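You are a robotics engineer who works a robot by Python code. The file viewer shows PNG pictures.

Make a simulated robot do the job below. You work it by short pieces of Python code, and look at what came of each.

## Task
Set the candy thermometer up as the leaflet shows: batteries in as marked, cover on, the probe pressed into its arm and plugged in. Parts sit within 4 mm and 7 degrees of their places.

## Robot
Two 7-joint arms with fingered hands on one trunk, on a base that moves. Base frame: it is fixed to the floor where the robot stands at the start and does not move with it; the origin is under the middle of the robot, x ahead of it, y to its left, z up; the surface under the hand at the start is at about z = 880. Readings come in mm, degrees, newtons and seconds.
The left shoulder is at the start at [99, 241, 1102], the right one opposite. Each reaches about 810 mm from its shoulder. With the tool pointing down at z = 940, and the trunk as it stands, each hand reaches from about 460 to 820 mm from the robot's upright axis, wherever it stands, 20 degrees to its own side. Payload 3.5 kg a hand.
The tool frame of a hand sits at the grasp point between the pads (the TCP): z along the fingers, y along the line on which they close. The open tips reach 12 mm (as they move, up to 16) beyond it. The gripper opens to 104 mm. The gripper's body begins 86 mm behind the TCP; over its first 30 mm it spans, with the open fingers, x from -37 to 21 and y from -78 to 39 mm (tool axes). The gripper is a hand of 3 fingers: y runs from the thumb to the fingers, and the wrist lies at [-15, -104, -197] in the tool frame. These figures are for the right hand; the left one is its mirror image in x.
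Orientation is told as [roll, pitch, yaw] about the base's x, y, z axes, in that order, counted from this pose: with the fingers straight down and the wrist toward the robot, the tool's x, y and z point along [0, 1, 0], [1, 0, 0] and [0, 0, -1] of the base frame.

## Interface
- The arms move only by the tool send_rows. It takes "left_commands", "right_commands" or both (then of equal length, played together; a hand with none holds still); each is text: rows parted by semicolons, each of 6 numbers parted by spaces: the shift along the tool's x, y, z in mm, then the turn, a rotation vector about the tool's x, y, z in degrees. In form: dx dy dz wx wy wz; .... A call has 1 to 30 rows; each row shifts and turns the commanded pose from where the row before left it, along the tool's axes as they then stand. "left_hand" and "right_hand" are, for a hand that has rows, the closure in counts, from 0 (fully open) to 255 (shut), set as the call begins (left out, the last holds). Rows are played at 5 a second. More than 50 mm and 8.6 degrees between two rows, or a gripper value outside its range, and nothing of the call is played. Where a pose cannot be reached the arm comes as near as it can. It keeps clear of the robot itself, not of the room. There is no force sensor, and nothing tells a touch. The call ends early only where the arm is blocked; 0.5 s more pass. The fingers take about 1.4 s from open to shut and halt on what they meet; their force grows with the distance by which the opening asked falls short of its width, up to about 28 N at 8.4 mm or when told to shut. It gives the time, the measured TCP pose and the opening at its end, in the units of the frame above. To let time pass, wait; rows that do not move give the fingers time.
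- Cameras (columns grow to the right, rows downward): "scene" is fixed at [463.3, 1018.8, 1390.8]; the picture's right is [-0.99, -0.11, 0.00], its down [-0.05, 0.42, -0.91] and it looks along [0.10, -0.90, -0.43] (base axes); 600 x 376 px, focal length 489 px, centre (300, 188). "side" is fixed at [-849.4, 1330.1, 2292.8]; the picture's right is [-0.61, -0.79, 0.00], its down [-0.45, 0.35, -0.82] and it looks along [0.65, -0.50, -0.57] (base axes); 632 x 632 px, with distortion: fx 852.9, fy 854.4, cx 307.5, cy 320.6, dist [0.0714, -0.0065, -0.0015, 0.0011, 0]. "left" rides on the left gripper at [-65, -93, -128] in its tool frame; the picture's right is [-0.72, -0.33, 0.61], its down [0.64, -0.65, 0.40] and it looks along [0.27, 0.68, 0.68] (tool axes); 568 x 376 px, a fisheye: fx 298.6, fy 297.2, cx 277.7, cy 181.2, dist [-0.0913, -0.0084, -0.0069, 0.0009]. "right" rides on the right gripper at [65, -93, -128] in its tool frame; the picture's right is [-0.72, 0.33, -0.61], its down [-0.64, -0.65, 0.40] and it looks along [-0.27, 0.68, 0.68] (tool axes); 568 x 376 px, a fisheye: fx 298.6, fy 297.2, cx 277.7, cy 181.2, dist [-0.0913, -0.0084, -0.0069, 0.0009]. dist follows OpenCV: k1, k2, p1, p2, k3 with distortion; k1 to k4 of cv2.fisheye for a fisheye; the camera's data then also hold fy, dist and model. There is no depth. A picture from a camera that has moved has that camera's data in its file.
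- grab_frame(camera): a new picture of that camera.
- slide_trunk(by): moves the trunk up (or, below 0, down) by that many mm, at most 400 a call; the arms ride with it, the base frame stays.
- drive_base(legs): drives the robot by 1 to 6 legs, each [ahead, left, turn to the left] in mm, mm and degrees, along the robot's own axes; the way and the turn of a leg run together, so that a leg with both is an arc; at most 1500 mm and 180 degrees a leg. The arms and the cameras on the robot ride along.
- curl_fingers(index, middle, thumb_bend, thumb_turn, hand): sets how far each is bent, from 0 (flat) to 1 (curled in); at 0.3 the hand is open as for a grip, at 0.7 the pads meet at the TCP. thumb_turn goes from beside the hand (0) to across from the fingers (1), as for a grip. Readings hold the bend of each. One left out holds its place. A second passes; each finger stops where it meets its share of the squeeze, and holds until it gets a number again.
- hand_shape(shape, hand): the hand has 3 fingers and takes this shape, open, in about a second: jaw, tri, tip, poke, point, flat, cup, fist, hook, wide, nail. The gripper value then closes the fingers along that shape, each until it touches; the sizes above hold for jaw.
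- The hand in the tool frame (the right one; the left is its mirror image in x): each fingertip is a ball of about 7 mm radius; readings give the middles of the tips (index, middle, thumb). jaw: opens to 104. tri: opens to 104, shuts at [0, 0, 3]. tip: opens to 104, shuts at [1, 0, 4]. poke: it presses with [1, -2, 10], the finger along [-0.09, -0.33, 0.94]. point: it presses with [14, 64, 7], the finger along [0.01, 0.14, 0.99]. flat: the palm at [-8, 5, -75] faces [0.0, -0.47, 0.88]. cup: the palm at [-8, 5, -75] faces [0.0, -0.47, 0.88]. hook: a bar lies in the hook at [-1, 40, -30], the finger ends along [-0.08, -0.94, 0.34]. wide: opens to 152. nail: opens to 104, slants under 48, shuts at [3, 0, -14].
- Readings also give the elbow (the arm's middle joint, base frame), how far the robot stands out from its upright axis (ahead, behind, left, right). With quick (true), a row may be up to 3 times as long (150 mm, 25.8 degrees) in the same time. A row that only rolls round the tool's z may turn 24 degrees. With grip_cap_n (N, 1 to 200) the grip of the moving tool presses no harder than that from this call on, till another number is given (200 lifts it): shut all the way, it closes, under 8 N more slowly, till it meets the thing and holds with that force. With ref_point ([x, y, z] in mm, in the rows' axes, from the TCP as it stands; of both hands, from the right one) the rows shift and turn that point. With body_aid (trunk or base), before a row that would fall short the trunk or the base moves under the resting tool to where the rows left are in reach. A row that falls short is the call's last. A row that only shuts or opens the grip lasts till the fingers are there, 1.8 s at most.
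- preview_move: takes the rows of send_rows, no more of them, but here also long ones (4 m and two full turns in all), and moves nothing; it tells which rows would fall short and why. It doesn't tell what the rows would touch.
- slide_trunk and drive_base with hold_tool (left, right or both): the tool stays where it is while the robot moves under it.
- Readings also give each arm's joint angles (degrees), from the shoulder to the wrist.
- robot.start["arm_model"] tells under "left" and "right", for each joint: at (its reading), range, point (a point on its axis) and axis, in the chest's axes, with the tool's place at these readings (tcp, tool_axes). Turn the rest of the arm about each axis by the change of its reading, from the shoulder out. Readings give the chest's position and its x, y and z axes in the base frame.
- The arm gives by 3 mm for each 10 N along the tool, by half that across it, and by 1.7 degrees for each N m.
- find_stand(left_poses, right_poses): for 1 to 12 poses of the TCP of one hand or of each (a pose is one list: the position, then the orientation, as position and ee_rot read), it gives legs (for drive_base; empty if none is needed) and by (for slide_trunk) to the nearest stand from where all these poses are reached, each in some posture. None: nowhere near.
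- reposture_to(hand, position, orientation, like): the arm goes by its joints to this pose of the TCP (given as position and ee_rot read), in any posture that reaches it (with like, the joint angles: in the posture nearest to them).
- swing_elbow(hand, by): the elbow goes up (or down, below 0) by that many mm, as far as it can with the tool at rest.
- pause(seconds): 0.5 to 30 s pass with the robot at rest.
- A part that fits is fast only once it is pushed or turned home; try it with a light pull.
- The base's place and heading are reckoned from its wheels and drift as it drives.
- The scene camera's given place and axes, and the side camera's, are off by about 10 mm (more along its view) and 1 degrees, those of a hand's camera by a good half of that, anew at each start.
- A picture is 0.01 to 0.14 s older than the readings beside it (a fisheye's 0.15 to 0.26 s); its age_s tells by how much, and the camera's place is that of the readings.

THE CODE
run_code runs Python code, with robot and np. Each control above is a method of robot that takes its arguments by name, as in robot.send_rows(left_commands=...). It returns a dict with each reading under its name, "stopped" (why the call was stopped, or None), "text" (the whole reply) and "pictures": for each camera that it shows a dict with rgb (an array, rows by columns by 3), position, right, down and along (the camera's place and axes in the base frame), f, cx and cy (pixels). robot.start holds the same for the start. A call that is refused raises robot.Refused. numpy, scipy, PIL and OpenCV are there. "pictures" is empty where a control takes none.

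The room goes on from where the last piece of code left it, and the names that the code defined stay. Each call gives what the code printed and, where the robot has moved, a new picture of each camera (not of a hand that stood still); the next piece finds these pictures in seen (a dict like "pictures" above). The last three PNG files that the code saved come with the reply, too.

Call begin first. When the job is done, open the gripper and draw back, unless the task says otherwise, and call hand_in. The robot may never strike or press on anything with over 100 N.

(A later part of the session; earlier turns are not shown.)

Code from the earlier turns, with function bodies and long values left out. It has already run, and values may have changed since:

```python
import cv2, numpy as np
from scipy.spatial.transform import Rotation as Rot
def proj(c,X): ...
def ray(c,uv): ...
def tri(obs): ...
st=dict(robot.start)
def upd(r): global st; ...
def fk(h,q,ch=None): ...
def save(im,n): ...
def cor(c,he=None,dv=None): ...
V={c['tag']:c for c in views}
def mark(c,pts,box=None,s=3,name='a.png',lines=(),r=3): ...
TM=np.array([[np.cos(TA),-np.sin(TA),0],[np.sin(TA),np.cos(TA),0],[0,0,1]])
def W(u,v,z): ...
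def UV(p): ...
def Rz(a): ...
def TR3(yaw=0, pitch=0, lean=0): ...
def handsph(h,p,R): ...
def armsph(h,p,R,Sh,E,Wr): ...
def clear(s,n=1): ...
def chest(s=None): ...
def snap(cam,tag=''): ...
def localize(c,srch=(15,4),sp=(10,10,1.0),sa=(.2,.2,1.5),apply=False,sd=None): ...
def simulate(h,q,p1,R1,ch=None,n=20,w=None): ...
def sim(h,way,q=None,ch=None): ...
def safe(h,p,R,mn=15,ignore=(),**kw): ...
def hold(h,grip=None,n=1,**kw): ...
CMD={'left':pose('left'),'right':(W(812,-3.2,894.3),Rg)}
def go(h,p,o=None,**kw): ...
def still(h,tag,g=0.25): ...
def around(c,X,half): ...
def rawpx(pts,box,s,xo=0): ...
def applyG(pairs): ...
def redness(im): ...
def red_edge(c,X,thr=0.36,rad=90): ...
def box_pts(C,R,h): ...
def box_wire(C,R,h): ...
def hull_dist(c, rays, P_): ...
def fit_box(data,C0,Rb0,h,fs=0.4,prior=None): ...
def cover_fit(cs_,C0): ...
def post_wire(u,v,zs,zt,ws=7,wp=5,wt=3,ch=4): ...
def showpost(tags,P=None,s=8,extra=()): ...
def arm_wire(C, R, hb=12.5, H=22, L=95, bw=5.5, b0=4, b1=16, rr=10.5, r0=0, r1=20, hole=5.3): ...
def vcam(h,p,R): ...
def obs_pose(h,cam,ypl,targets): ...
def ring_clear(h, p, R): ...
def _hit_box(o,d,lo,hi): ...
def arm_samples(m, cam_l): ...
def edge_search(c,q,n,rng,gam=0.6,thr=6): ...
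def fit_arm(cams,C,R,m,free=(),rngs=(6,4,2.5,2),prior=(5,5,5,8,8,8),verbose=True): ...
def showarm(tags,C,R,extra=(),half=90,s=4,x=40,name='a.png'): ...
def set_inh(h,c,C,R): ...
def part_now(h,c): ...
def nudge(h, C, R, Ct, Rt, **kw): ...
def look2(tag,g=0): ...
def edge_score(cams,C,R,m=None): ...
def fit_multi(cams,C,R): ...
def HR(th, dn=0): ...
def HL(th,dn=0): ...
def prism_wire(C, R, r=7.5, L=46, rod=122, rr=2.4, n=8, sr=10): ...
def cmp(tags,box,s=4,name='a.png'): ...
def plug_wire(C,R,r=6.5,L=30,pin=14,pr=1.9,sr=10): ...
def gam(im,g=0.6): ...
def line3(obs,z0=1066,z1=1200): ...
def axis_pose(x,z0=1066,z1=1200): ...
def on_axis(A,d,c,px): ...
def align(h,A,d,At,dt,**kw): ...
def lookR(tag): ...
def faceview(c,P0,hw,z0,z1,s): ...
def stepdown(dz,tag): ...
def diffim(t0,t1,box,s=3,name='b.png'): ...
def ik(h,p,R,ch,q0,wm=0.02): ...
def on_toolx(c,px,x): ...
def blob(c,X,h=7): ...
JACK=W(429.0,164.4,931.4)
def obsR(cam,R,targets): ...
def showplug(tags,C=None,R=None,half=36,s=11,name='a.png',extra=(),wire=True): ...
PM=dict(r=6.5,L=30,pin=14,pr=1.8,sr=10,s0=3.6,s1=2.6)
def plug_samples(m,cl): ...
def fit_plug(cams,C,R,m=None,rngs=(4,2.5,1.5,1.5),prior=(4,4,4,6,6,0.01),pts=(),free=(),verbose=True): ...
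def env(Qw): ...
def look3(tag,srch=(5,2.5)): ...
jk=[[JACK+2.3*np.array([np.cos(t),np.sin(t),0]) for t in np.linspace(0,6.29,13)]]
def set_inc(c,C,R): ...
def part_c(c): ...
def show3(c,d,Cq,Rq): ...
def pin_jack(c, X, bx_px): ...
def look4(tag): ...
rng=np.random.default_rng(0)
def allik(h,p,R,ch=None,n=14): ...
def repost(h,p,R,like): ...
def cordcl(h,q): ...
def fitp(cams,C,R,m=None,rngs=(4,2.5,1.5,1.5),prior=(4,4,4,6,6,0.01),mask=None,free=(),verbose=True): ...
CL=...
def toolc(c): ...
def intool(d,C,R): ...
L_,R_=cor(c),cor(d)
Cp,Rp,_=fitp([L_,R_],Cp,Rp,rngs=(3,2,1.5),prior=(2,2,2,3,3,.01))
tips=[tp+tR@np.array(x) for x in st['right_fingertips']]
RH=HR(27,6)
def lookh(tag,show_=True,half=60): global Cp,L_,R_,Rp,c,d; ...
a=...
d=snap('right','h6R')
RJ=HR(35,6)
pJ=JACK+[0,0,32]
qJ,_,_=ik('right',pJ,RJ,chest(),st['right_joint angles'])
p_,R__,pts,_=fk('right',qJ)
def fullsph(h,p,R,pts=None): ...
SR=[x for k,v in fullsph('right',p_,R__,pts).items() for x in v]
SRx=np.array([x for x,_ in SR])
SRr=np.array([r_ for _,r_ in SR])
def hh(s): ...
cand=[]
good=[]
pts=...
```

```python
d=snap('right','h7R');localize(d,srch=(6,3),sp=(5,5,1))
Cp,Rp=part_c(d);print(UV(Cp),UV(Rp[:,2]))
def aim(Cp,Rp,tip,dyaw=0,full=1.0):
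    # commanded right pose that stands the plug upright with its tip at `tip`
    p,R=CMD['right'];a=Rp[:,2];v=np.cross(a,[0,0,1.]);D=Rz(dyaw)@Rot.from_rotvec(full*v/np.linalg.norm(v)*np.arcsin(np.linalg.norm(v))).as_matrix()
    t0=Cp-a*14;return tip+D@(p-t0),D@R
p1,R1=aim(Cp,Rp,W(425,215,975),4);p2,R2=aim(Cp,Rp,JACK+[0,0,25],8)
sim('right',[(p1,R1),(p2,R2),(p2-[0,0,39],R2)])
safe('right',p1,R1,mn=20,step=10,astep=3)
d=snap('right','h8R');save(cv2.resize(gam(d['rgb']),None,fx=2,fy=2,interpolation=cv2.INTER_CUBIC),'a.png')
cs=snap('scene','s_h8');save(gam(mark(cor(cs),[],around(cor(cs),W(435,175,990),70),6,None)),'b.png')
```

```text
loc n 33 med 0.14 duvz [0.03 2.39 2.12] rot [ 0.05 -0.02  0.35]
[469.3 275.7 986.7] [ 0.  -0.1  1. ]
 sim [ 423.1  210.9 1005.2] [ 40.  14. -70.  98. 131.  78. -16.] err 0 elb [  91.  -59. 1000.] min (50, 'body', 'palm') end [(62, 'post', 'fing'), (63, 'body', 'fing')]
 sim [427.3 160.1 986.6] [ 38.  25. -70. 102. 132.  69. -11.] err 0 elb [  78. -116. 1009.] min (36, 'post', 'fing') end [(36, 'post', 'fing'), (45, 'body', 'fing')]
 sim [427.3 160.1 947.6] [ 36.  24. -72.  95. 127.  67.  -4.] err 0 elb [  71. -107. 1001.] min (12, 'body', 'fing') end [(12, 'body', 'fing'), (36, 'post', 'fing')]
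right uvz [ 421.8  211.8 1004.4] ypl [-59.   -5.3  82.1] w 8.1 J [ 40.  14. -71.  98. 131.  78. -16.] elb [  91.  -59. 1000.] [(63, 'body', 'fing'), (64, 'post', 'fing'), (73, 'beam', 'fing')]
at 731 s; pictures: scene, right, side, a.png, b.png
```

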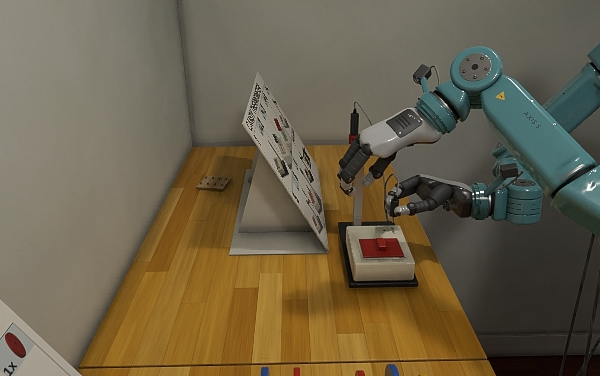

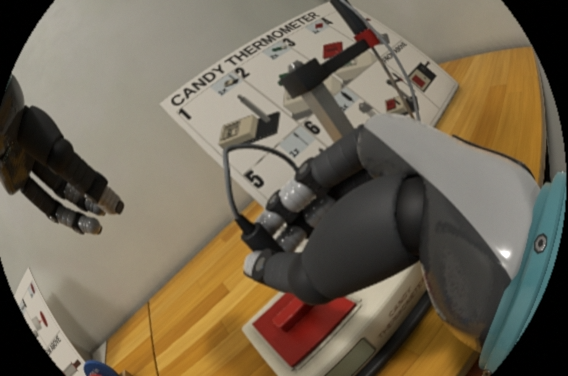

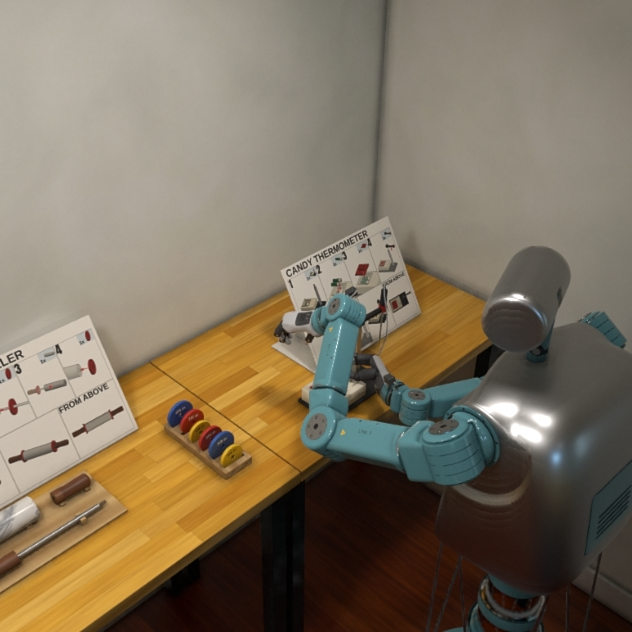

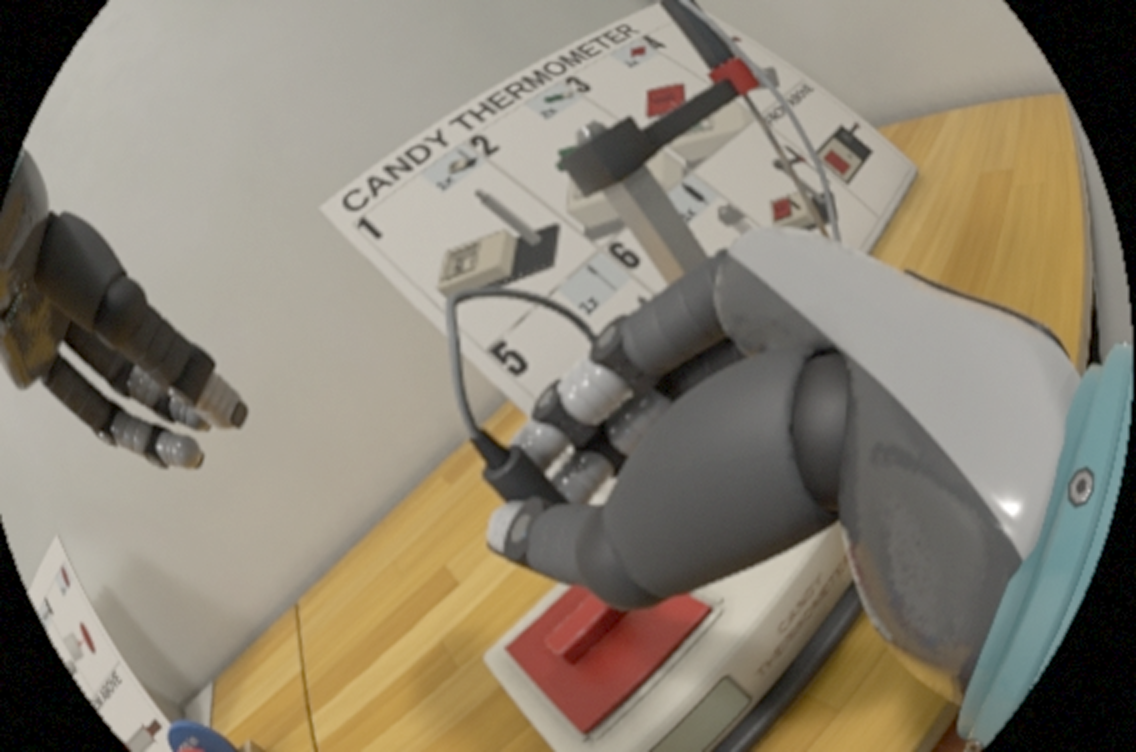

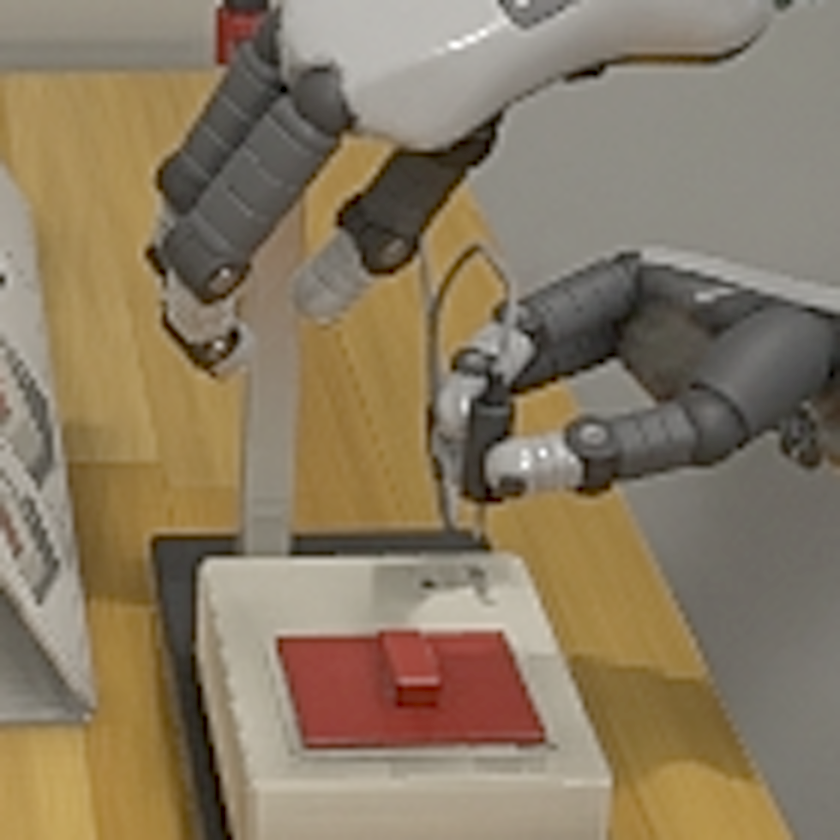

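```python
safe('right',p2,R2,mn=20,step=8,astep=3)
def setSR():
    global SRx,SRr
    p_,R__,pts,_=fk('right',st['right_joint angles']);SR=[x for k,v in fullsph('right',p_,R__,pts).items() for x in v];SR+= [(x-[0,0,35],r_) for x,r_ in SR]
    SRx=np.array([x for x,_ in SR]);SRr=np.array([r_ for _,r_ in SR])
setSR()
def obsL(hd,el,ds,ypl,q0=None):
    R=TR3(*ypl);cam=JACK+TM@(ds*np.array([np.cos(np.radians(hd))*np.cos(np.radians(el)),np.sin(np.radians(hd))*np.cos(np.radians(el)),np.sin(np.radians(el))]))
    p=cam-R@CL;q=proj(vcam('left',p,R),JACK)[0];qq,e,m=ik('left',p,R,chest(),q0 or [45,22,-55,90,-10,-35,55]);s=fullsph('left',p,R,fk('left',qq)[2])
    print((hd,el,ds),ypl,UV(p).round(),q.round(),qq.round(),'e%.0f m%.0f'%(e,m),clear(s,2),'hh %.0f'%hh(s));return p,R
for a in[(135,28,150,(-20,-45,0)),(130,30,150,(-25,-42,3)),(135,30,140,(-20,-42,0)),(125,30,160,(-28,-38,5)),(120,28,160,(-32,-38,8)),(140,30,135,(-12,-44,-3)),(145,28,140,(-5,-45,-5))]:obsL(*a)
def pathcl(way):
    q=st['left_joint angles']
    for p,R in way:
        o=simulate('left',q,p,R);q=o[-1][0];v=[]
        for x,_ in o:
            p_,R__,pts,_=fk('left',x);s=fullsph('left',p_,R__,pts);v.append((clear(s,1)[0],hh(s)))
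        print(' ',UV(p).round(),q.round(),'err %.0f'%max(e for _,e in o),min(a for a,_ in v),'hh %.0f'%min(b for _,b in v))
pO,RO=obsL(135,30,140,(-20,-42,0))
pathcl([(W(510,320,1060),TR3(-10,-30,-10)),(pO+TM@[0,20,40],RO),(pO,RO)])
```

```text
right uvz [427.9 159.8 988.2] ypl [-54.9  -5.3  82.1] w 8.1 J [ 39.  26. -70. 102. 133.  70. -11.] elb [  77. -115. 1009.] [(37, 'post', 'fing'), (46, 'body', 'fing'), (59, 'beam', 'fing')]
(135, 28, 150) (-20, -45, 0) [510. 266. 968.] [510. 156.] [ 46.  20. -57.  86. -23. -32.  67.] e0 m43 [(16, 'body', 'tips'), (66, 'table', 'tips')] hh 53
(130, 30, 150) (-25, -42, 3) [519. 265. 967.] [513. 141.] [ 49.  20. -57.  83. -12. -30.  57.] e0 m43 [(18, 'body', 'tips'), (65, 'table', 'tips')] hh 60
(135, 30, 140) (-20, -42, 0) [516. 259. 960.] [506. 153.] [ 48.  18. -58.  83. -18. -33.  64.] e0 m41 [(9, 'body', 'tips'), (57, 'table', 'tips')] hh 47
(125, 30, 160) (-28, -38, 5) [521. 276. 964.] [511. 114.] [ 52.  22. -58.  83.  -1. -30.  48.] e0 m45 [(18, 'body', 'tips'), (62, 'table', 'tips')] hh 74
(120, 28, 160) (-32, -38, 8) [531. 280. 962.] [513.  90.] [ 54.  22. -59.  80.   1. -27.  45.] e0 m45 [(25, 'body', 'tips'), (61, 'table', 'tips')] hh 82
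(140, 30, 135) (-12, -44, -3) [512. 264. 960.] [513. 165.] [ 45.  17. -56.  85. -27. -38.  71.] e0 m40 [(8, 'body', 'tips'), (58, 'table', 'tips')] hh 38
(145, 28, 140) (-5, -45, -5) [497. 276. 960.] [513. 163.] [ 40.  16. -54.  89. -33. -45.  74.] e0 m39 [(8, 'body', 'tips'), (57, 'table', 'tips')] hh 28
(135, 30, 140) (-20, -42, 0) [516. 259. 960.] [506. 153.] [ 48.  18. -58.  83. -18. -33.  64.] e0 m41 [(9, 'body', 'tips'), (57, 'table', 'tips')] hh 47
  [ 510.  320. 1060.] [ 62.  30. -56.  96.  20. -52.  53.] err 0 (121, 'body', 'tips') hh 110
  [ 516.  279. 1000.] [ 51.  23. -57.  90.  -9. -37.  58.] err 0 (49, 'body', 'tips') hh 62
  [516. 259. 960.] [ 47.  18. -56.  83. -17. -33.  61.] err 0 (9, 'body', 'tips') hh 47
at 733 s; pictures: scene, right, side
```

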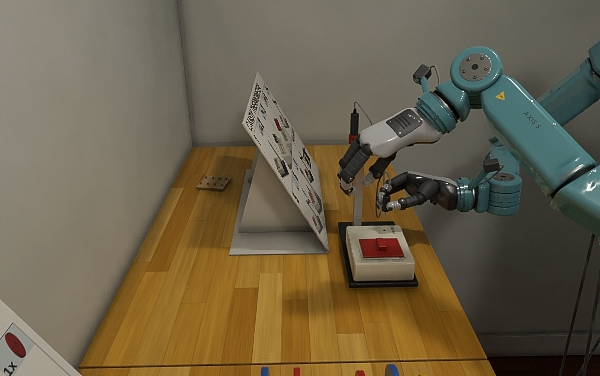

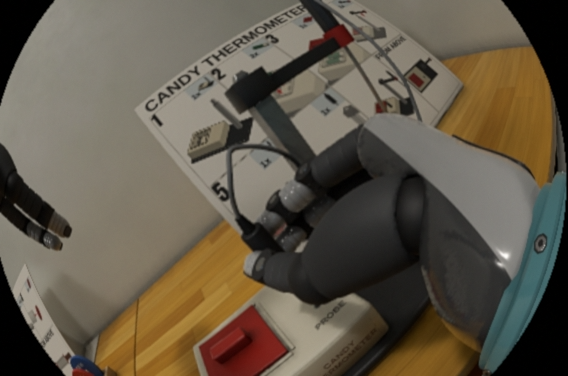

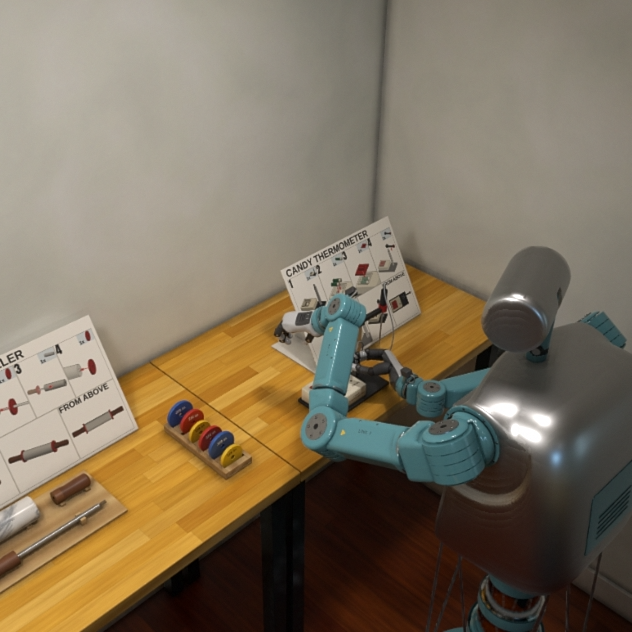

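```python
pO,RO=obsL(135,28,148,(-24,-49,-3))
pathcl([(W(510,320,1060),TR3(-10,-30,-10)),(pO+TM@[0,20,40],RO),(pO,RO)])
safe('left',W(510,320,1060),TR3(-10,-30,-10),mn=30,step=25,grip=230)
safe('left',pO+TM@[0,20,40],RO,mn=30,step=20)
safe('left',pO,RO,mn=15,step=15)
c=still('left','j1L',0);d=snap('right','j1R');localize(c,srch=(6,3),sp=(4,4,1));localize(d,srch=(6,3),sp=(4,4,1))
Cp,Rp=part_c(d);print(UV(Cp-Rp[:,2]*14),UV(Rp[:,2]))
L_=cor(c);save(cv2.resize(gam(c['rgb']),None,fx=2,fy=2,interpolation=cv2.INTER_CUBIC),'a.png')
bl=around(L_,JACK+[0,0,35],65);print(bl);save(gam(mark(L_,[JACK],bl,7,None,lines=plug_wire(Cp,Rp,L=28.6))),'b.png')
```

```text
(135, 28, 148) (-24, -49, -3) [513. 244. 977.] [500. 194.] [ 46.  18. -54.  82. -26. -22.  70.] e0 m41 [(24, 'body', 'tips'), (73, 'table', 'tips')] hh 54
  [ 510.  320. 1060.] [ 62.  30. -56.  96.  20. -52.  53.] err 0 (121, 'body', 'tips') hh 110
  [ 513.  264. 1017.] [ 47.  22. -52.  89. -12. -25.  58.] err 0 (63, 'body', 'tips') hh 67
  [513. 244. 977.] [ 42.  16. -49.  82. -21. -20.  59.] err 0 (24, 'body', 'tips') hh 54
left uvz [ 510.2  320.5 1059.4] ypl [-10.  -30.2  -9.9] w 10.6 J [ 62.  30. -56.  97.  20. -52.  53.] elb [ 153.  603. 1107.] [(145, 'body', 'fing'), (181, 'table', 'fing'), (183, 'leaf', 'fing')]
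left uvz [ 511.6  263.9 1015. ] ypl [-24.1 -49.   -3.1] w 10.6 J [ 47.  22. -51.  89. -12. -25.  57.] elb [ 121.  564. 1040.] [(72, 'body', 'fing'), (120, 'table', 'fing'), (138, 'leaf', 'fing')]
left uvz [513.4 242.4 978.5] ypl [-24.1 -49.   -2.9] w 10.6 J [ 42.  16. -48.  82. -19. -20.  57.] elb [ 109.  530. 1017.] [(32, 'body', 'fing'), (82, 'table', 'fing'), (110, 'leaf', 'fing')]
loc n 30 med 0.11 duvz [0.71 1.1  0.6 ] rot [-0.05  0.09  0.08]
loc n 33 med 0.11 duvz [0.69 1.14 0.9 ] rot [-0.06 -0.09  0.4 ]
[430.2 162.8 957.7] [-0.  0.  1.]
(407, 85, 537, 215)
at 738 s; pictures: scene, left, side, a.png, b.png
```

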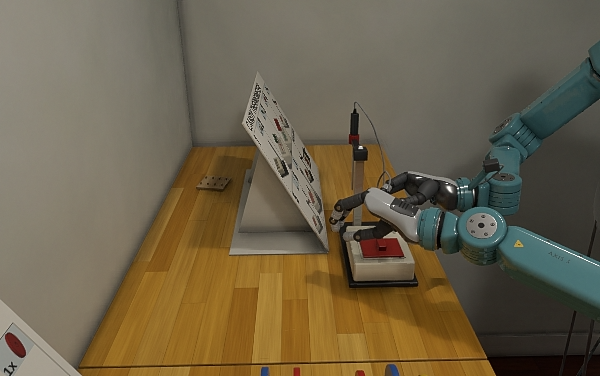

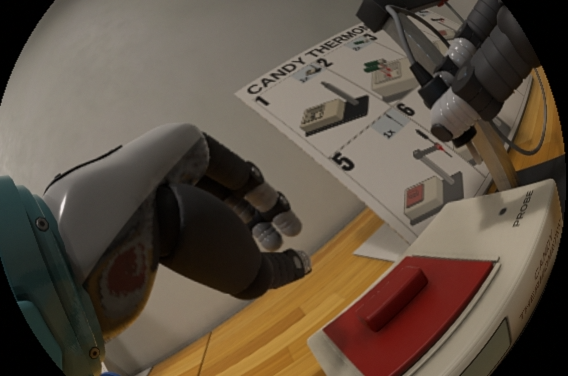

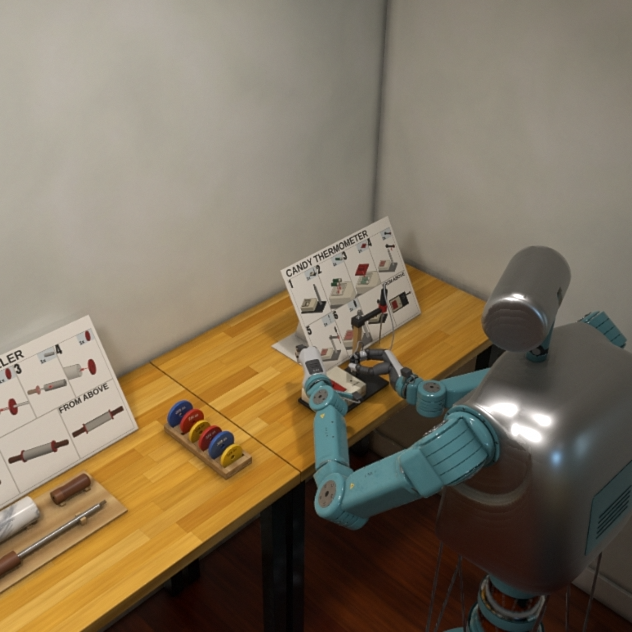

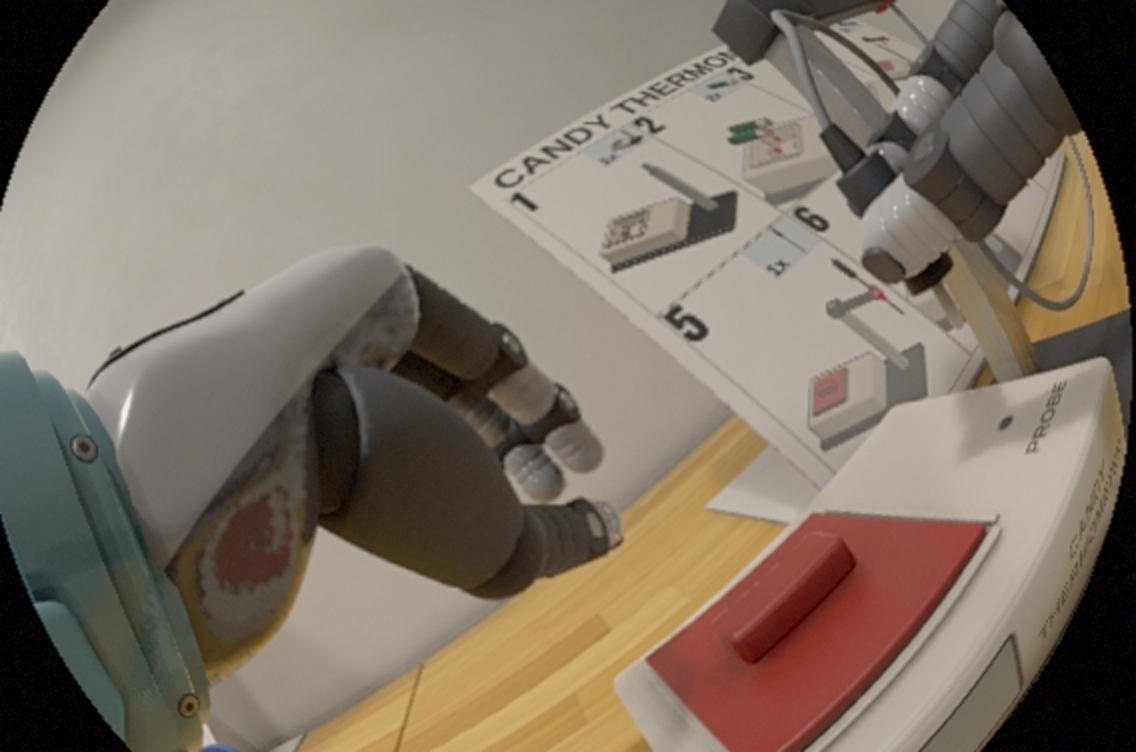

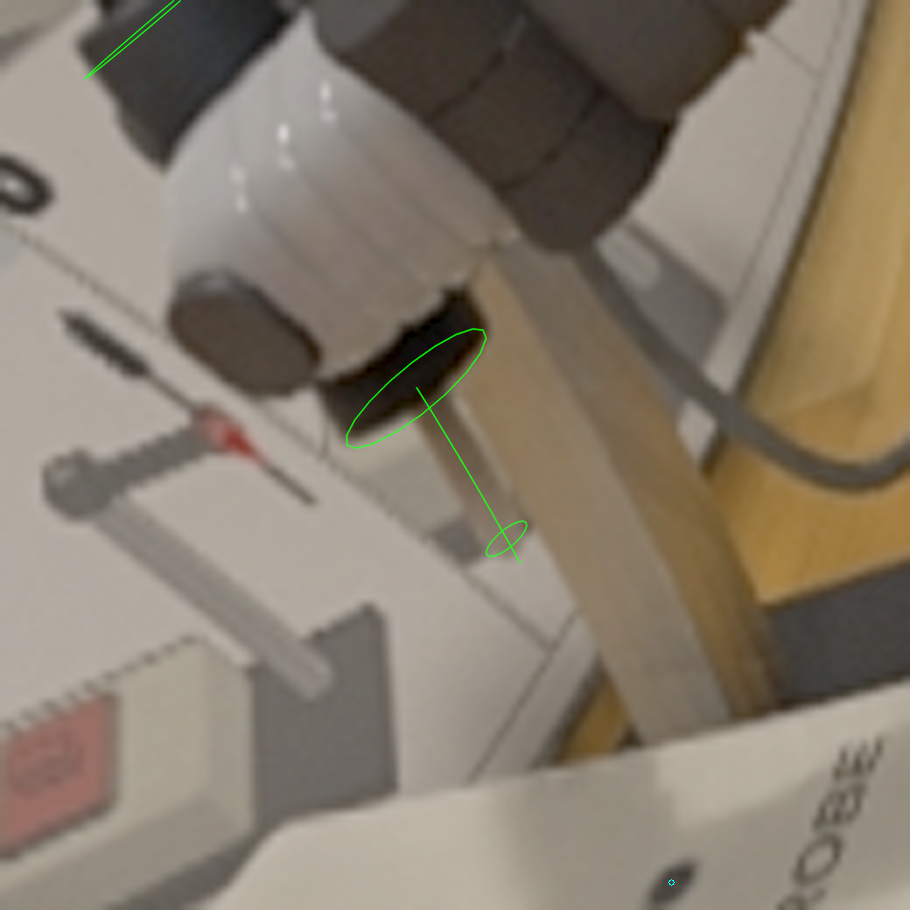

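```python
def lookj(tag,fit=True,prior=(1,1,1,2,2,.01),half=32,s=13):
    global Cp,Rp,c,d,L_,R_,tips
    d=still('right',tag+'R',0);c=snap('left',tag+'L')
    localize(c,srch=(5,2.5),sp=(3,3,1),sa=(.2,.2,.5));localize(d,srch=(5,2.5),sp=(3,3,1),sa=(.2,.2,.5))
    L_,R_=cor(c),cor(d)
    tp,tR=toolc(d);tips=[tp+tR@np.array(x) for x in st['right_fingertips']];print('w',st['right_gripper_width'],st['right_fingertips'],'tcp',UV(tp).round(2),'cmd',UV(CMD['right'][0]).round(2))
    def mask(cc,q,Xl):
        sph=[(t,8.5) for t in tips[2:]]+[(tips[2]+tR@np.array([0,-0.4,-0.92])*k,9.5) for k in(8,16,24,32)]
        r_=ray(cc,q);r_=r_/np.linalg.norm(r_)
        return any(np.linalg.norm(np.cross(x-cc['position'],r_))<rr for x,rr in sph)
    Cp,Rp=part_c(d);print('carried tip',np.array2string(UV(Cp-Rp[:,2]*14),precision=2),np.degrees(UV(Rp[:,2])[:2]).round(1))
    if fit:
        Cp,Rp,_=fitp([L_,R_],Cp,Rp,rngs=(2.5,1.5,1.5),prior=prior,mask=mask);intool(d,Cp,Rp)
    bl=around(L_,(JACK+Cp)/2,half);print(bl)
    save(np.hstack([gam(mark(L_,[],bl,s,None)),gam(mark(L_,[JACK],bl,s,None,lines=plug_wire(Cp,Rp,L=28.6,pr=1.65)+jk))]),'b.png')
    br=around(R_,Cp+[0,0,28],40);bl2=around(L_,Cp+[0,0,28],60)
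    save(np.hstack([gam(mark(R_,[],br,9,None,lines=plug_wire(Cp,Rp,L=28.6))),gam(mark(L_,[],bl2,6,None,lines=plug_wire(Cp,Rp,L=28.6)))]),'a.png')
lookj('j2');set_inc(d,Cp,Rp)
p3,R3=aim(Cp,Rp,JACK+[0,0,6]);go('right',p3,R3,step=5,gain=0)
lookj('j3')
```

```text
loc n 30 med 0.12 duvz [0.58 1.15 0.65] rot [-0.05  0.09  0.09]
loc n 33 med 0.12 duvz [0.91 1.35 0.85] rot [-0.07 -0.1   0.37]
w 8.1 [[6.1, 10.7, 4.9], [-10.4, 9.9, 4.1], [0.5, -13.4, 2.8]] tcp [429.1 161.1 988.1] cmd [427.5 160.  987.1]
carried tip [430.45 162.84 957.66] [-0.1  0.2]
plug base [430.18 162.5  972.4 ] tip [430.76 162.35 958.41] tilt u -2.4 v 0.6 n [30, 29] inl 0.83 {}
axis in tool [ 1.   0.1 -0.2] x6.5:(s22.1 y-0.6 z0.2) x0.0:(s15.4 y-1.0 z1.3) x-10.6:(s4.7 y-1.6 z3.1)
(454, 143, 518, 207)
right uvz [427.8 162.6 965.5] ypl [-54.9  -3.7  80.7] w 8.1 J [ 38.  25. -70. 100. 133.  68.  -9.] elb [  77. -111. 1004.] [(27, 'body', 'fing'), (36, 'post', 'fing'), (60, 'table', 'flange')]
loc n 29 med 0.11 duvz [1.05 1.28 0.49] rot [-0.08  0.03 -0.  ]
loc n 28 med 0.11 duvz [1.08 0.94 1.45] rot [-0.07 -0.11  0.47]
w 8.1 [[6.1, 10.7, 4.9], [-10.4, 9.9, 4.1], [0.5, -13.4, 2.8]] tcp [429.5 162.6 967.1] cmd [427.  161.8 966.2]
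carried tip [429.65 164.38 936.57] [-0.2  0.1]
plug base [430.25 164.42 950.  ] tip [430.26 164.46 936.  ] tilt u -0.1 v -0.2 n [26, 29] inl 0.72 {}
axis in tool [ 1.   0.1 -0.2] x6.5:(s23.4 y-0.6 z0.6) x0.0:(s16.8 y-1.0 z1.6) x-10.6:(s6.0 y-1.7 z3.4)
(463, 163, 527, 227)
at 740 s; pictures: scene, right, side, b.png, a.png
```

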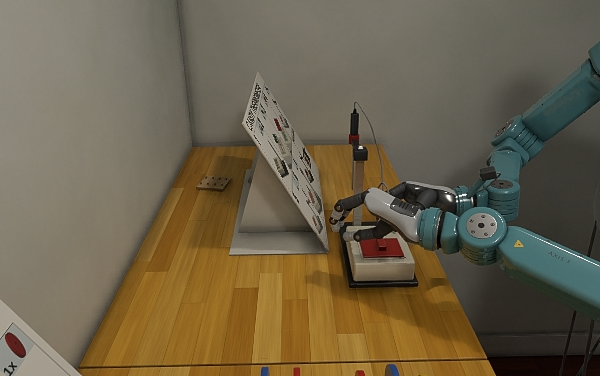

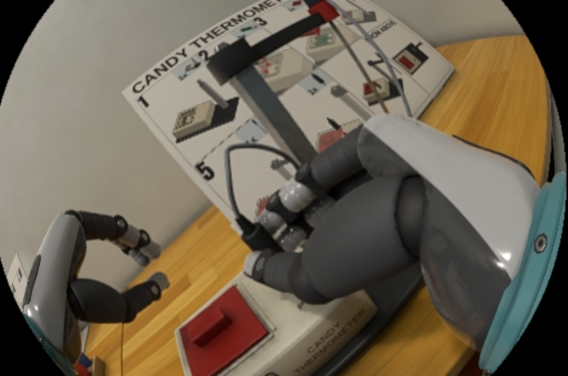

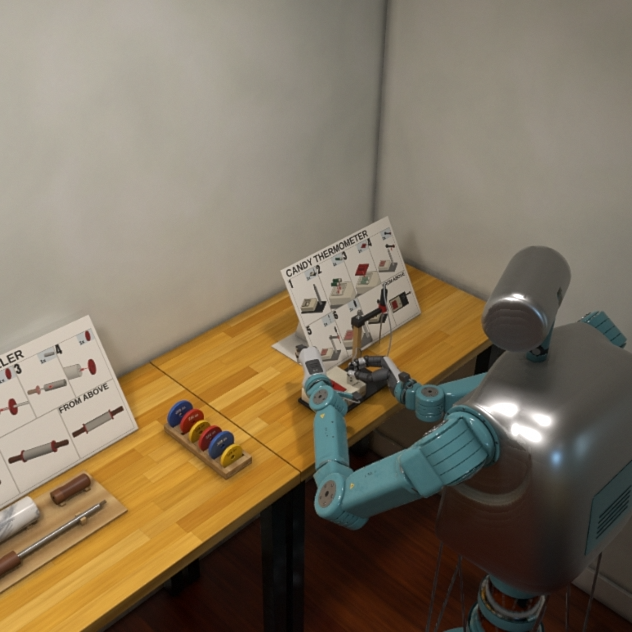

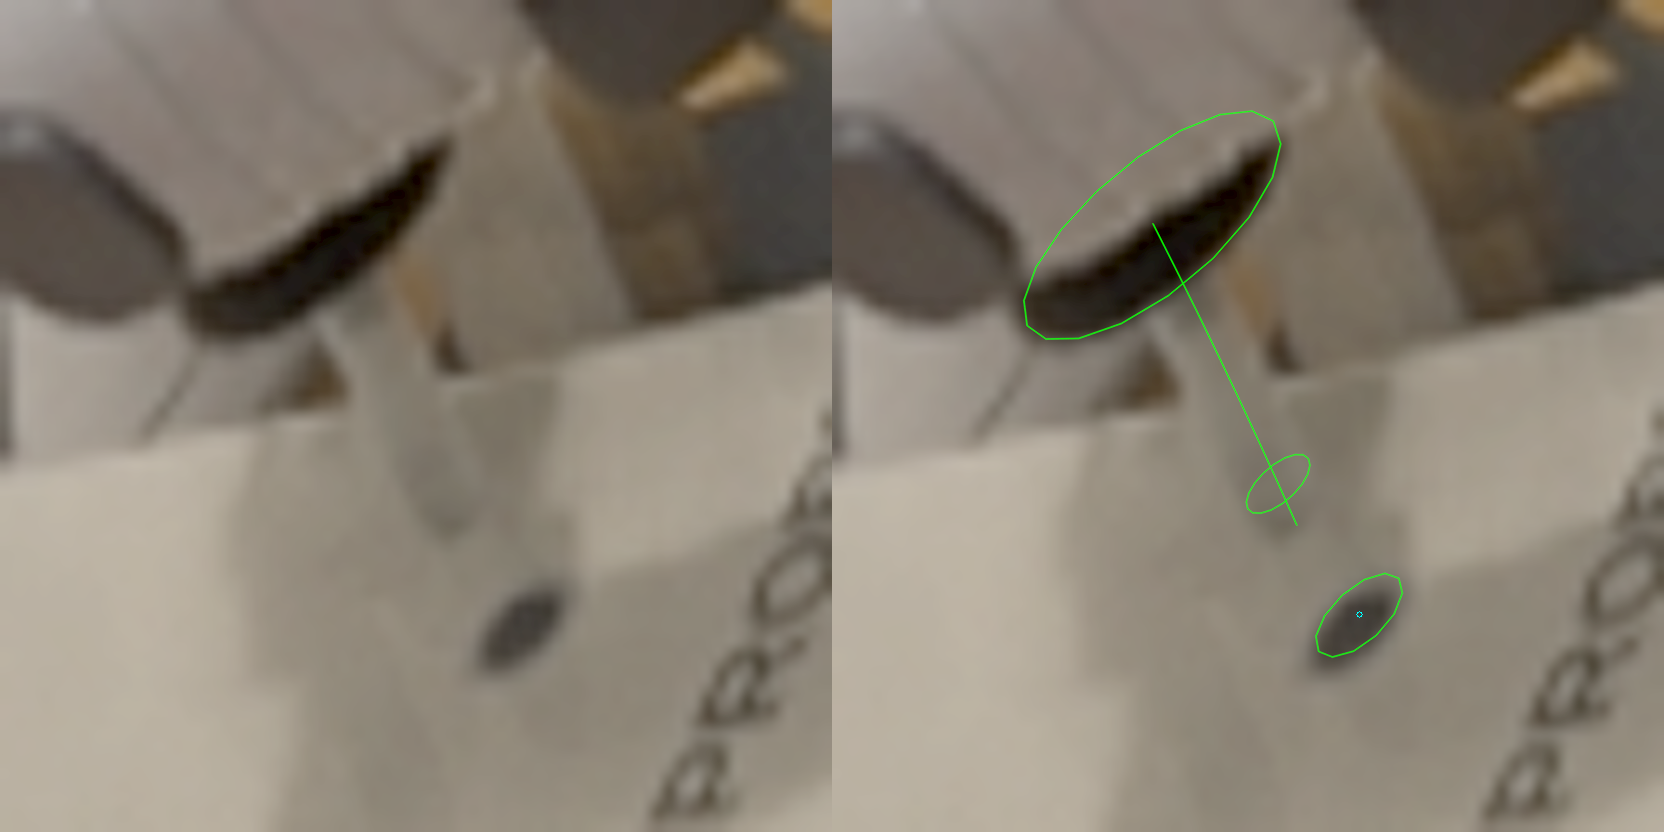

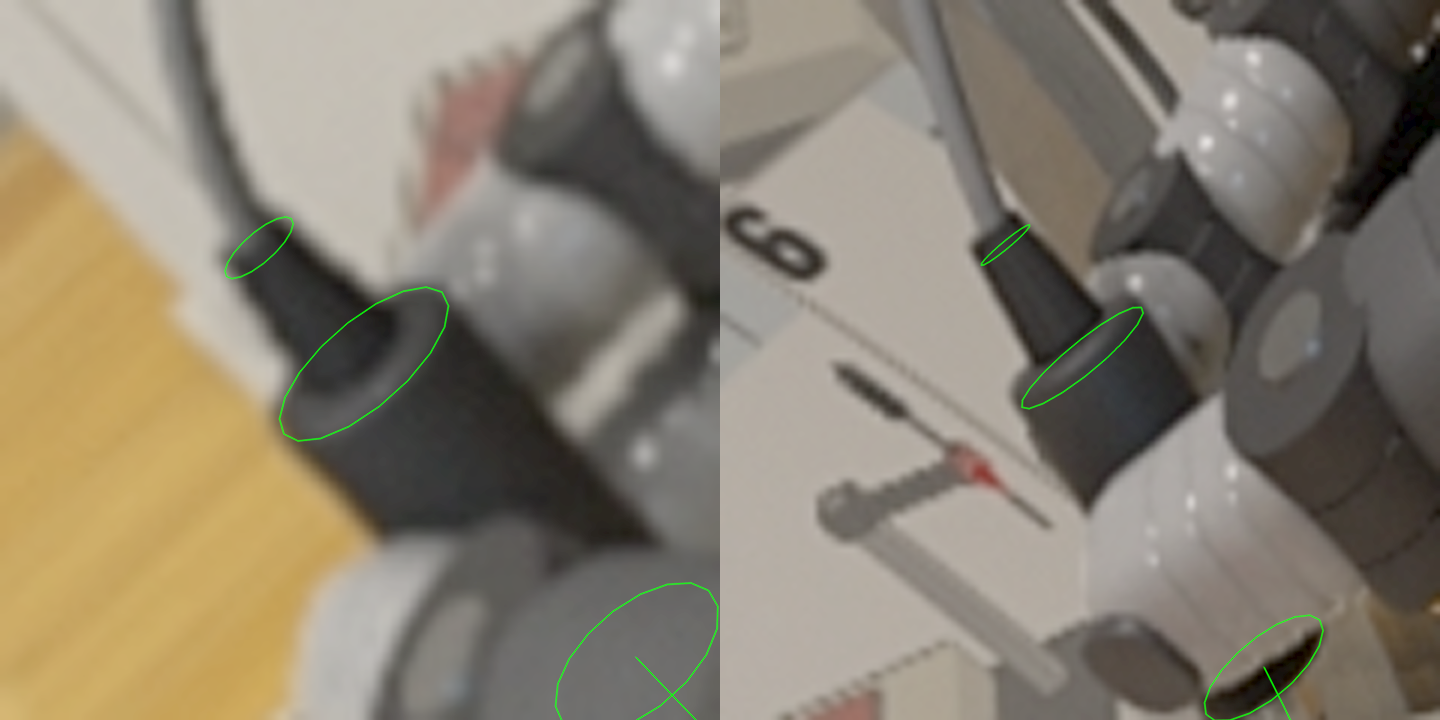

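```python
cA=c;dA=d;setSR()
for a in[(105,27,165,(-52,-40,9)),(100,27,165,(-58,-42,8)),(108,27,150,(-52,-46,5)),(95,26,165,(-63,-42,10))]:pO2,RO2=obsL(*a,q0=[60,14,-55,55,60,-10,-10])
pO2,RO2=obsL(100,27,165,(-58,-42,8),q0=[60,14,-55,55,60,-10,-10])
pathcl([(W(535,262,985),TR3(-40,-38,8)),(pO2,RO2)])
```

```text
(105, 27, 165) (-52, -40, 9) [553. 242. 968.] [505. 102.] [ 59.  14. -54.  57.  95. -17. -56.] e0 m37 [(35, 'body', 'fing'), (50, 'leaf', 'tips')] hh 101
(100, 27, 165) (-58, -42, 8) [557. 225. 973.] [507. 116.] [ 61.   8. -47.  45. 114. -28. -82.] e0 m31 [(33, 'leaf', 'tips'), (39, 'body', 'fing')] hh 102
(108, 27, 150) (-52, -46, 5) [547. 216. 973.] [508. 148.] [ 56.  10. -48.  53. 115. -19. -79.] e0 m33 [(31, 'leaf', 'tips'), (32, 'body', 'fing')] hh 84
(95, 26, 165) (-63, -42, 10) [565. 219. 972.] [508. 103.] [ 64.   2. -41.  31. 117. -37. -95.] e0 m25 [(25, 'leaf', 'tips'), (44, 'body', 'fing')] hh 104
(100, 27, 165) (-58, -42, 8) [557. 225. 973.] [507. 116.] [ 61.   8. -47.  45. 114. -28. -82.] e0 m31 [(33, 'leaf', 'tips'), (39, 'body', 'fing')] hh 102
  [535. 262. 985.] [ 66.  25. -74.  76.  10. -18.  50.] err 0 (26, 'body', 'tips') hh 50
  [557. 225. 973.] [ 77.  14. -95.  45.  17.  20.  56.] err 0 (33, 'leaf', 'tips') hh 95
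at 740 s; pictures: none, as the robot has not moved
```

```python
safe('left',W(535,262,985),TR3(-40,-38,8),mn=20,step=15,astep=4)
safe('left',pO2,RO2,mn=20,step=12,astep=4)
cB=still('left','j4L',0);dB=snap('right','j4R');localize(cB,srch=(6,2.5),sp=(3,3,1),sa=(.2,.2,.5));localize(dB,srch=(5,2.5),sp=(3,3,1),sa=(.2,.2,.5))
LB=cor(cB);LA=cor(cA)
def blob(cc,X,r=5):
    q=proj(cc,X)[0]
    for k in range(3):
        x0,y0=int(round(q[0]))-r,int(round(q[1]))-r;g=cc['rgb'][y0:y0+2*r+1,x0:x0+2*r+1].astype(float).mean(2)
        w=np.clip(np.median(g)*0.85-g,0,None);yy,xx=np.mgrid[0:2*r+1,0:2*r+1];q=np.array([x0+(w*xx).sum()/w.sum(),y0+(w*yy).sum()/w.sum()])
    return q
jA=blob(LA,JACK);jB=blob(LB,JACK);print(jA-proj(LA,JACK)[0],jB-proj(LB,JACK)[0]);X,e=tri([(LA,jA),(LB,jB)]);print(UV(X),e)
save(cv2.resize(gam(cB['rgb']),None,fx=2,fy=2,interpolation=cv2.INTER_CUBIC),'a.png')
bB=around(LB,JACK+[0,0,30],60);print(bB)
save(np.hstack([gam(mark(LB,[],bB,7,None)),gam(mark(LB,[JACK],bB,7,None,lines=plug_wire(Cp,Rp,L=28.6,pr=1.65)+jk))]),'b.png')
```

```text
left uvz [534.3 262.5 985. ] ypl [-39.8 -37.8   7.9] w 10.6 J [ 66.  26. -74.  77.  10. -19.  50.] elb [ 168.  576. 1111.] [(55, 'body', 'fing'), (100, 'table', 'fing'), (101, 'leaf', 'fing')]
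left uvz [557.3 227.3 972.5] ypl [-58.2 -42.    8.2] w 10.6 J [ 78.  14. -96.  45.  18.  20.  55.] elb [ 201.  516. 1144.] [(39, 'body', 'fing'), (62, 'leaf', 'fing'), (84, 'table', 'fing')]
loc n 27 med 0.16 duvz [ 0.34  1.91 -0.22] rot [-0.06  0.04  0.17]
loc n 30 med 0.10 duvz [1.25 1.32 1.61] rot [-0.06 -0.13  0.43]
[-0.3  1. ] [0.1 0.3]
[429.  165.  931.4] [0.2144579623098859, 0.18701963699172394]
(420, 25, 540, 145)
at 744 s; pictures: scene, left, side, a.png, b.png
```

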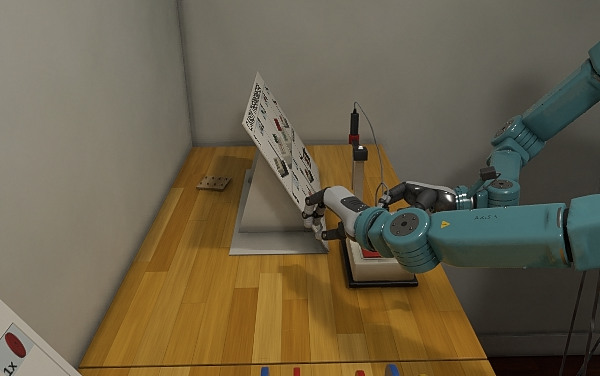

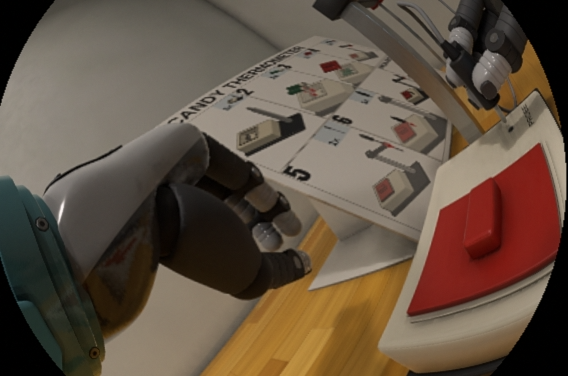

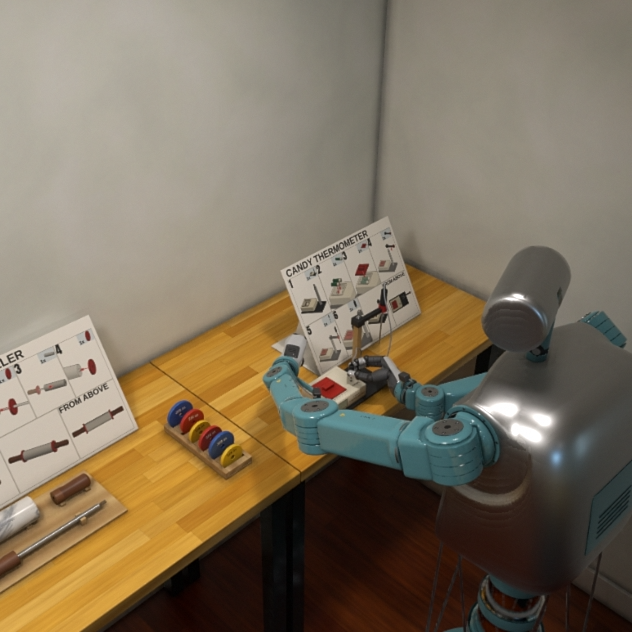

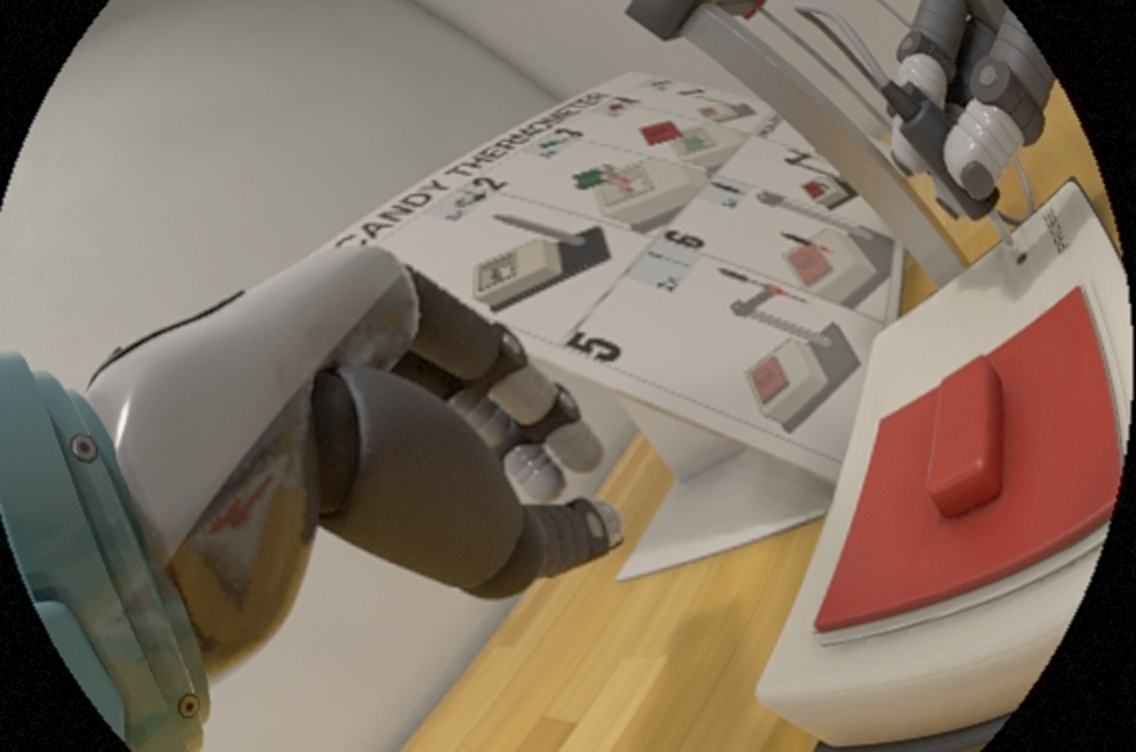

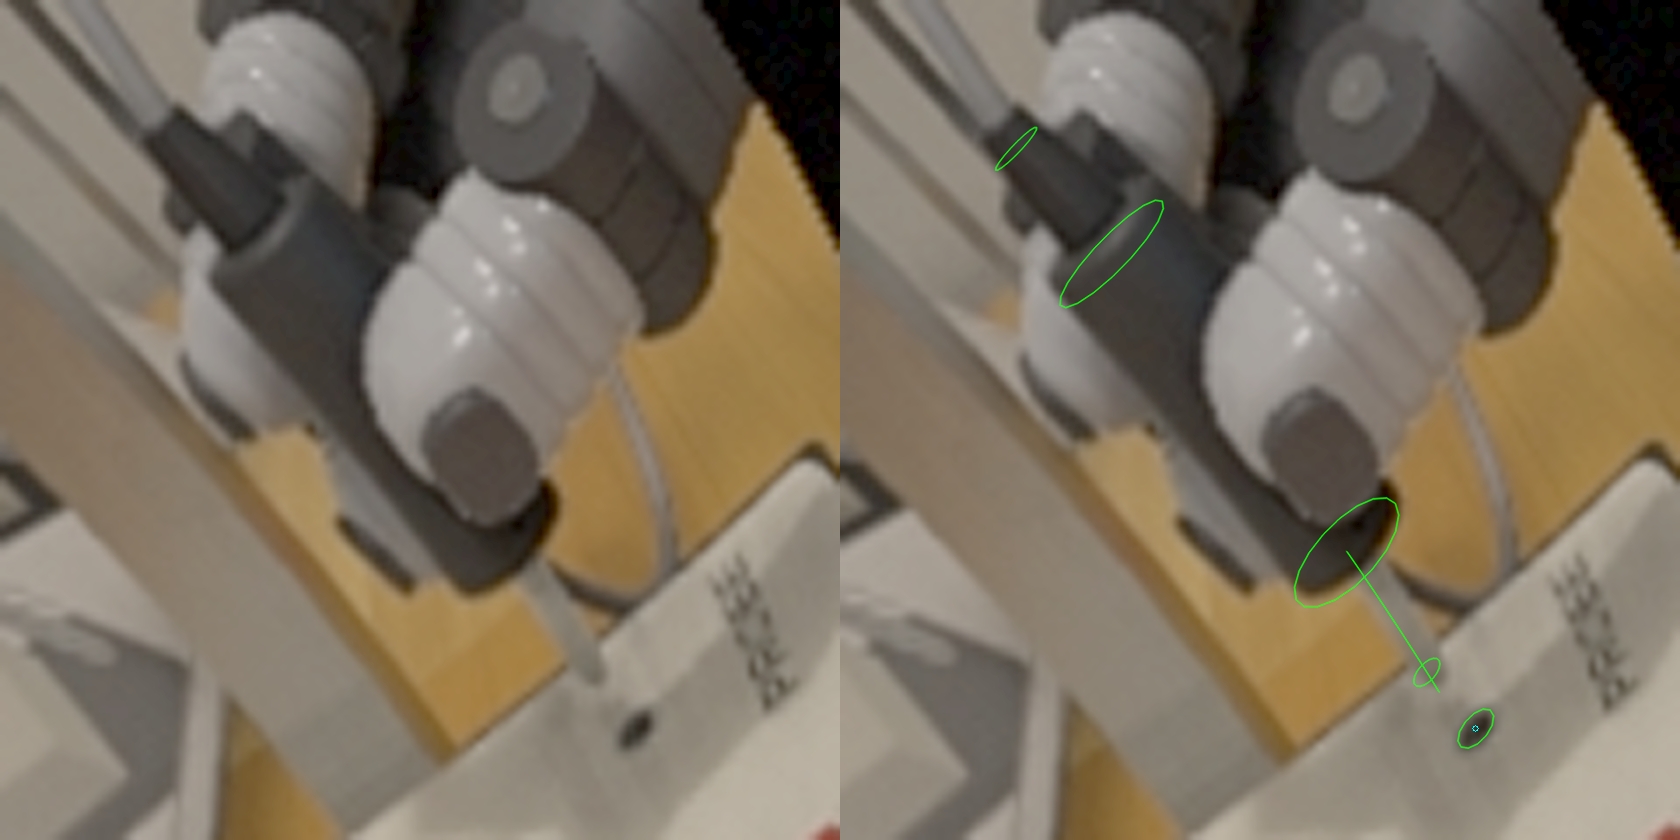

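```python
for dd in(dA,dB):C_,R__=part_c(dd);print(UV(C_-R__[:,2]*14).round(2),UV(cor(dd)['position']).round(2))
LAp,LBp=pin_jack(LA,JACK,jA),pin_jack(LB,JACK,jB);RB_=cor(dB)
tp,tR=toolc(dB);tips=[tp+tR@np.array(x) for x in st['right_fingertips']]
def mask(cc,q,Xl):
    sph=[(tips[2],9)]+[(tips[2]+tR@np.array([0,-0.4,-0.92])*k,9.5) for k in(8,16,24,32)]
    r_=ray(cc,q);r_=r_/np.linalg.norm(r_)
    return any(np.linalg.norm(np.cross(x-cc['position'],r_))<rr for x,rr in sph)
m0=dict(PM,L=30)
for cams in([LAp,LBp],[LAp,LBp,RB_]):
    C2,R2_,m2=fitp(cams,Cp+[0,0,0.7],Rp,m=m0,rngs=(3,2,1.5,1.5),prior=(3,3,3,5,5,.01),mask=mask,free=('r','L','sr'))
tA=rawpx([(455,540)],(463,163),13)[0];tB=rawpx([(600,685)],bB,7)[0];X,e=tri([(LAp,tA),(LBp,tB)]);print('tip by hand',UV(X),e)
bA=around(LAp,JACK+[0,0,30],70)
save(np.hstack([gam(mark(LAp,[JACK],bA,6,None,lines=plug_wire(C2,R2_,L=m2['L'],pr=1.65)+jk)),gam(mark(LBp,[JACK],bB,7,None,lines=plug_wire(C2,R2_,L=m2['L'],pr=1.65)+jk))]),'b.png')
save(gam(mark(RB_,[],around(RB_,C2+[0,0,28],40),9,None,lines=plug_wire(C2,R2_,L=m2['L']))),'a.png')
```

```text
[429.6 164.4 936.6] [ 280.9  171.9 1042.3]
[429.9 164.5 936.8] [ 281.1  172.1 1042.5]
plug base [429.25 164.89 951.  ] tip [429.16 164.92 937.  ] tilt u 0.4 v -0.1 n [39, 45] inl 0.83 {'r': np.float64(6.75), 'L': np.float64(29.28), 'sr': np.float64(10.18)}
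plug base [429.34 164.8  950.89] tip [429.22 164.88 936.89] tilt u 0.5 v -0.3 n [38, 45, 28] inl 0.81 {'r': np.float64(6.67), 'L': np.float64(29.34), 'sr': np.float64(10.15)}
tip by hand [429.5 165.5 936.9] [0.2863633310138515, 0.2510246752035402]
at 744 s; pictures: b.png, a.png
```

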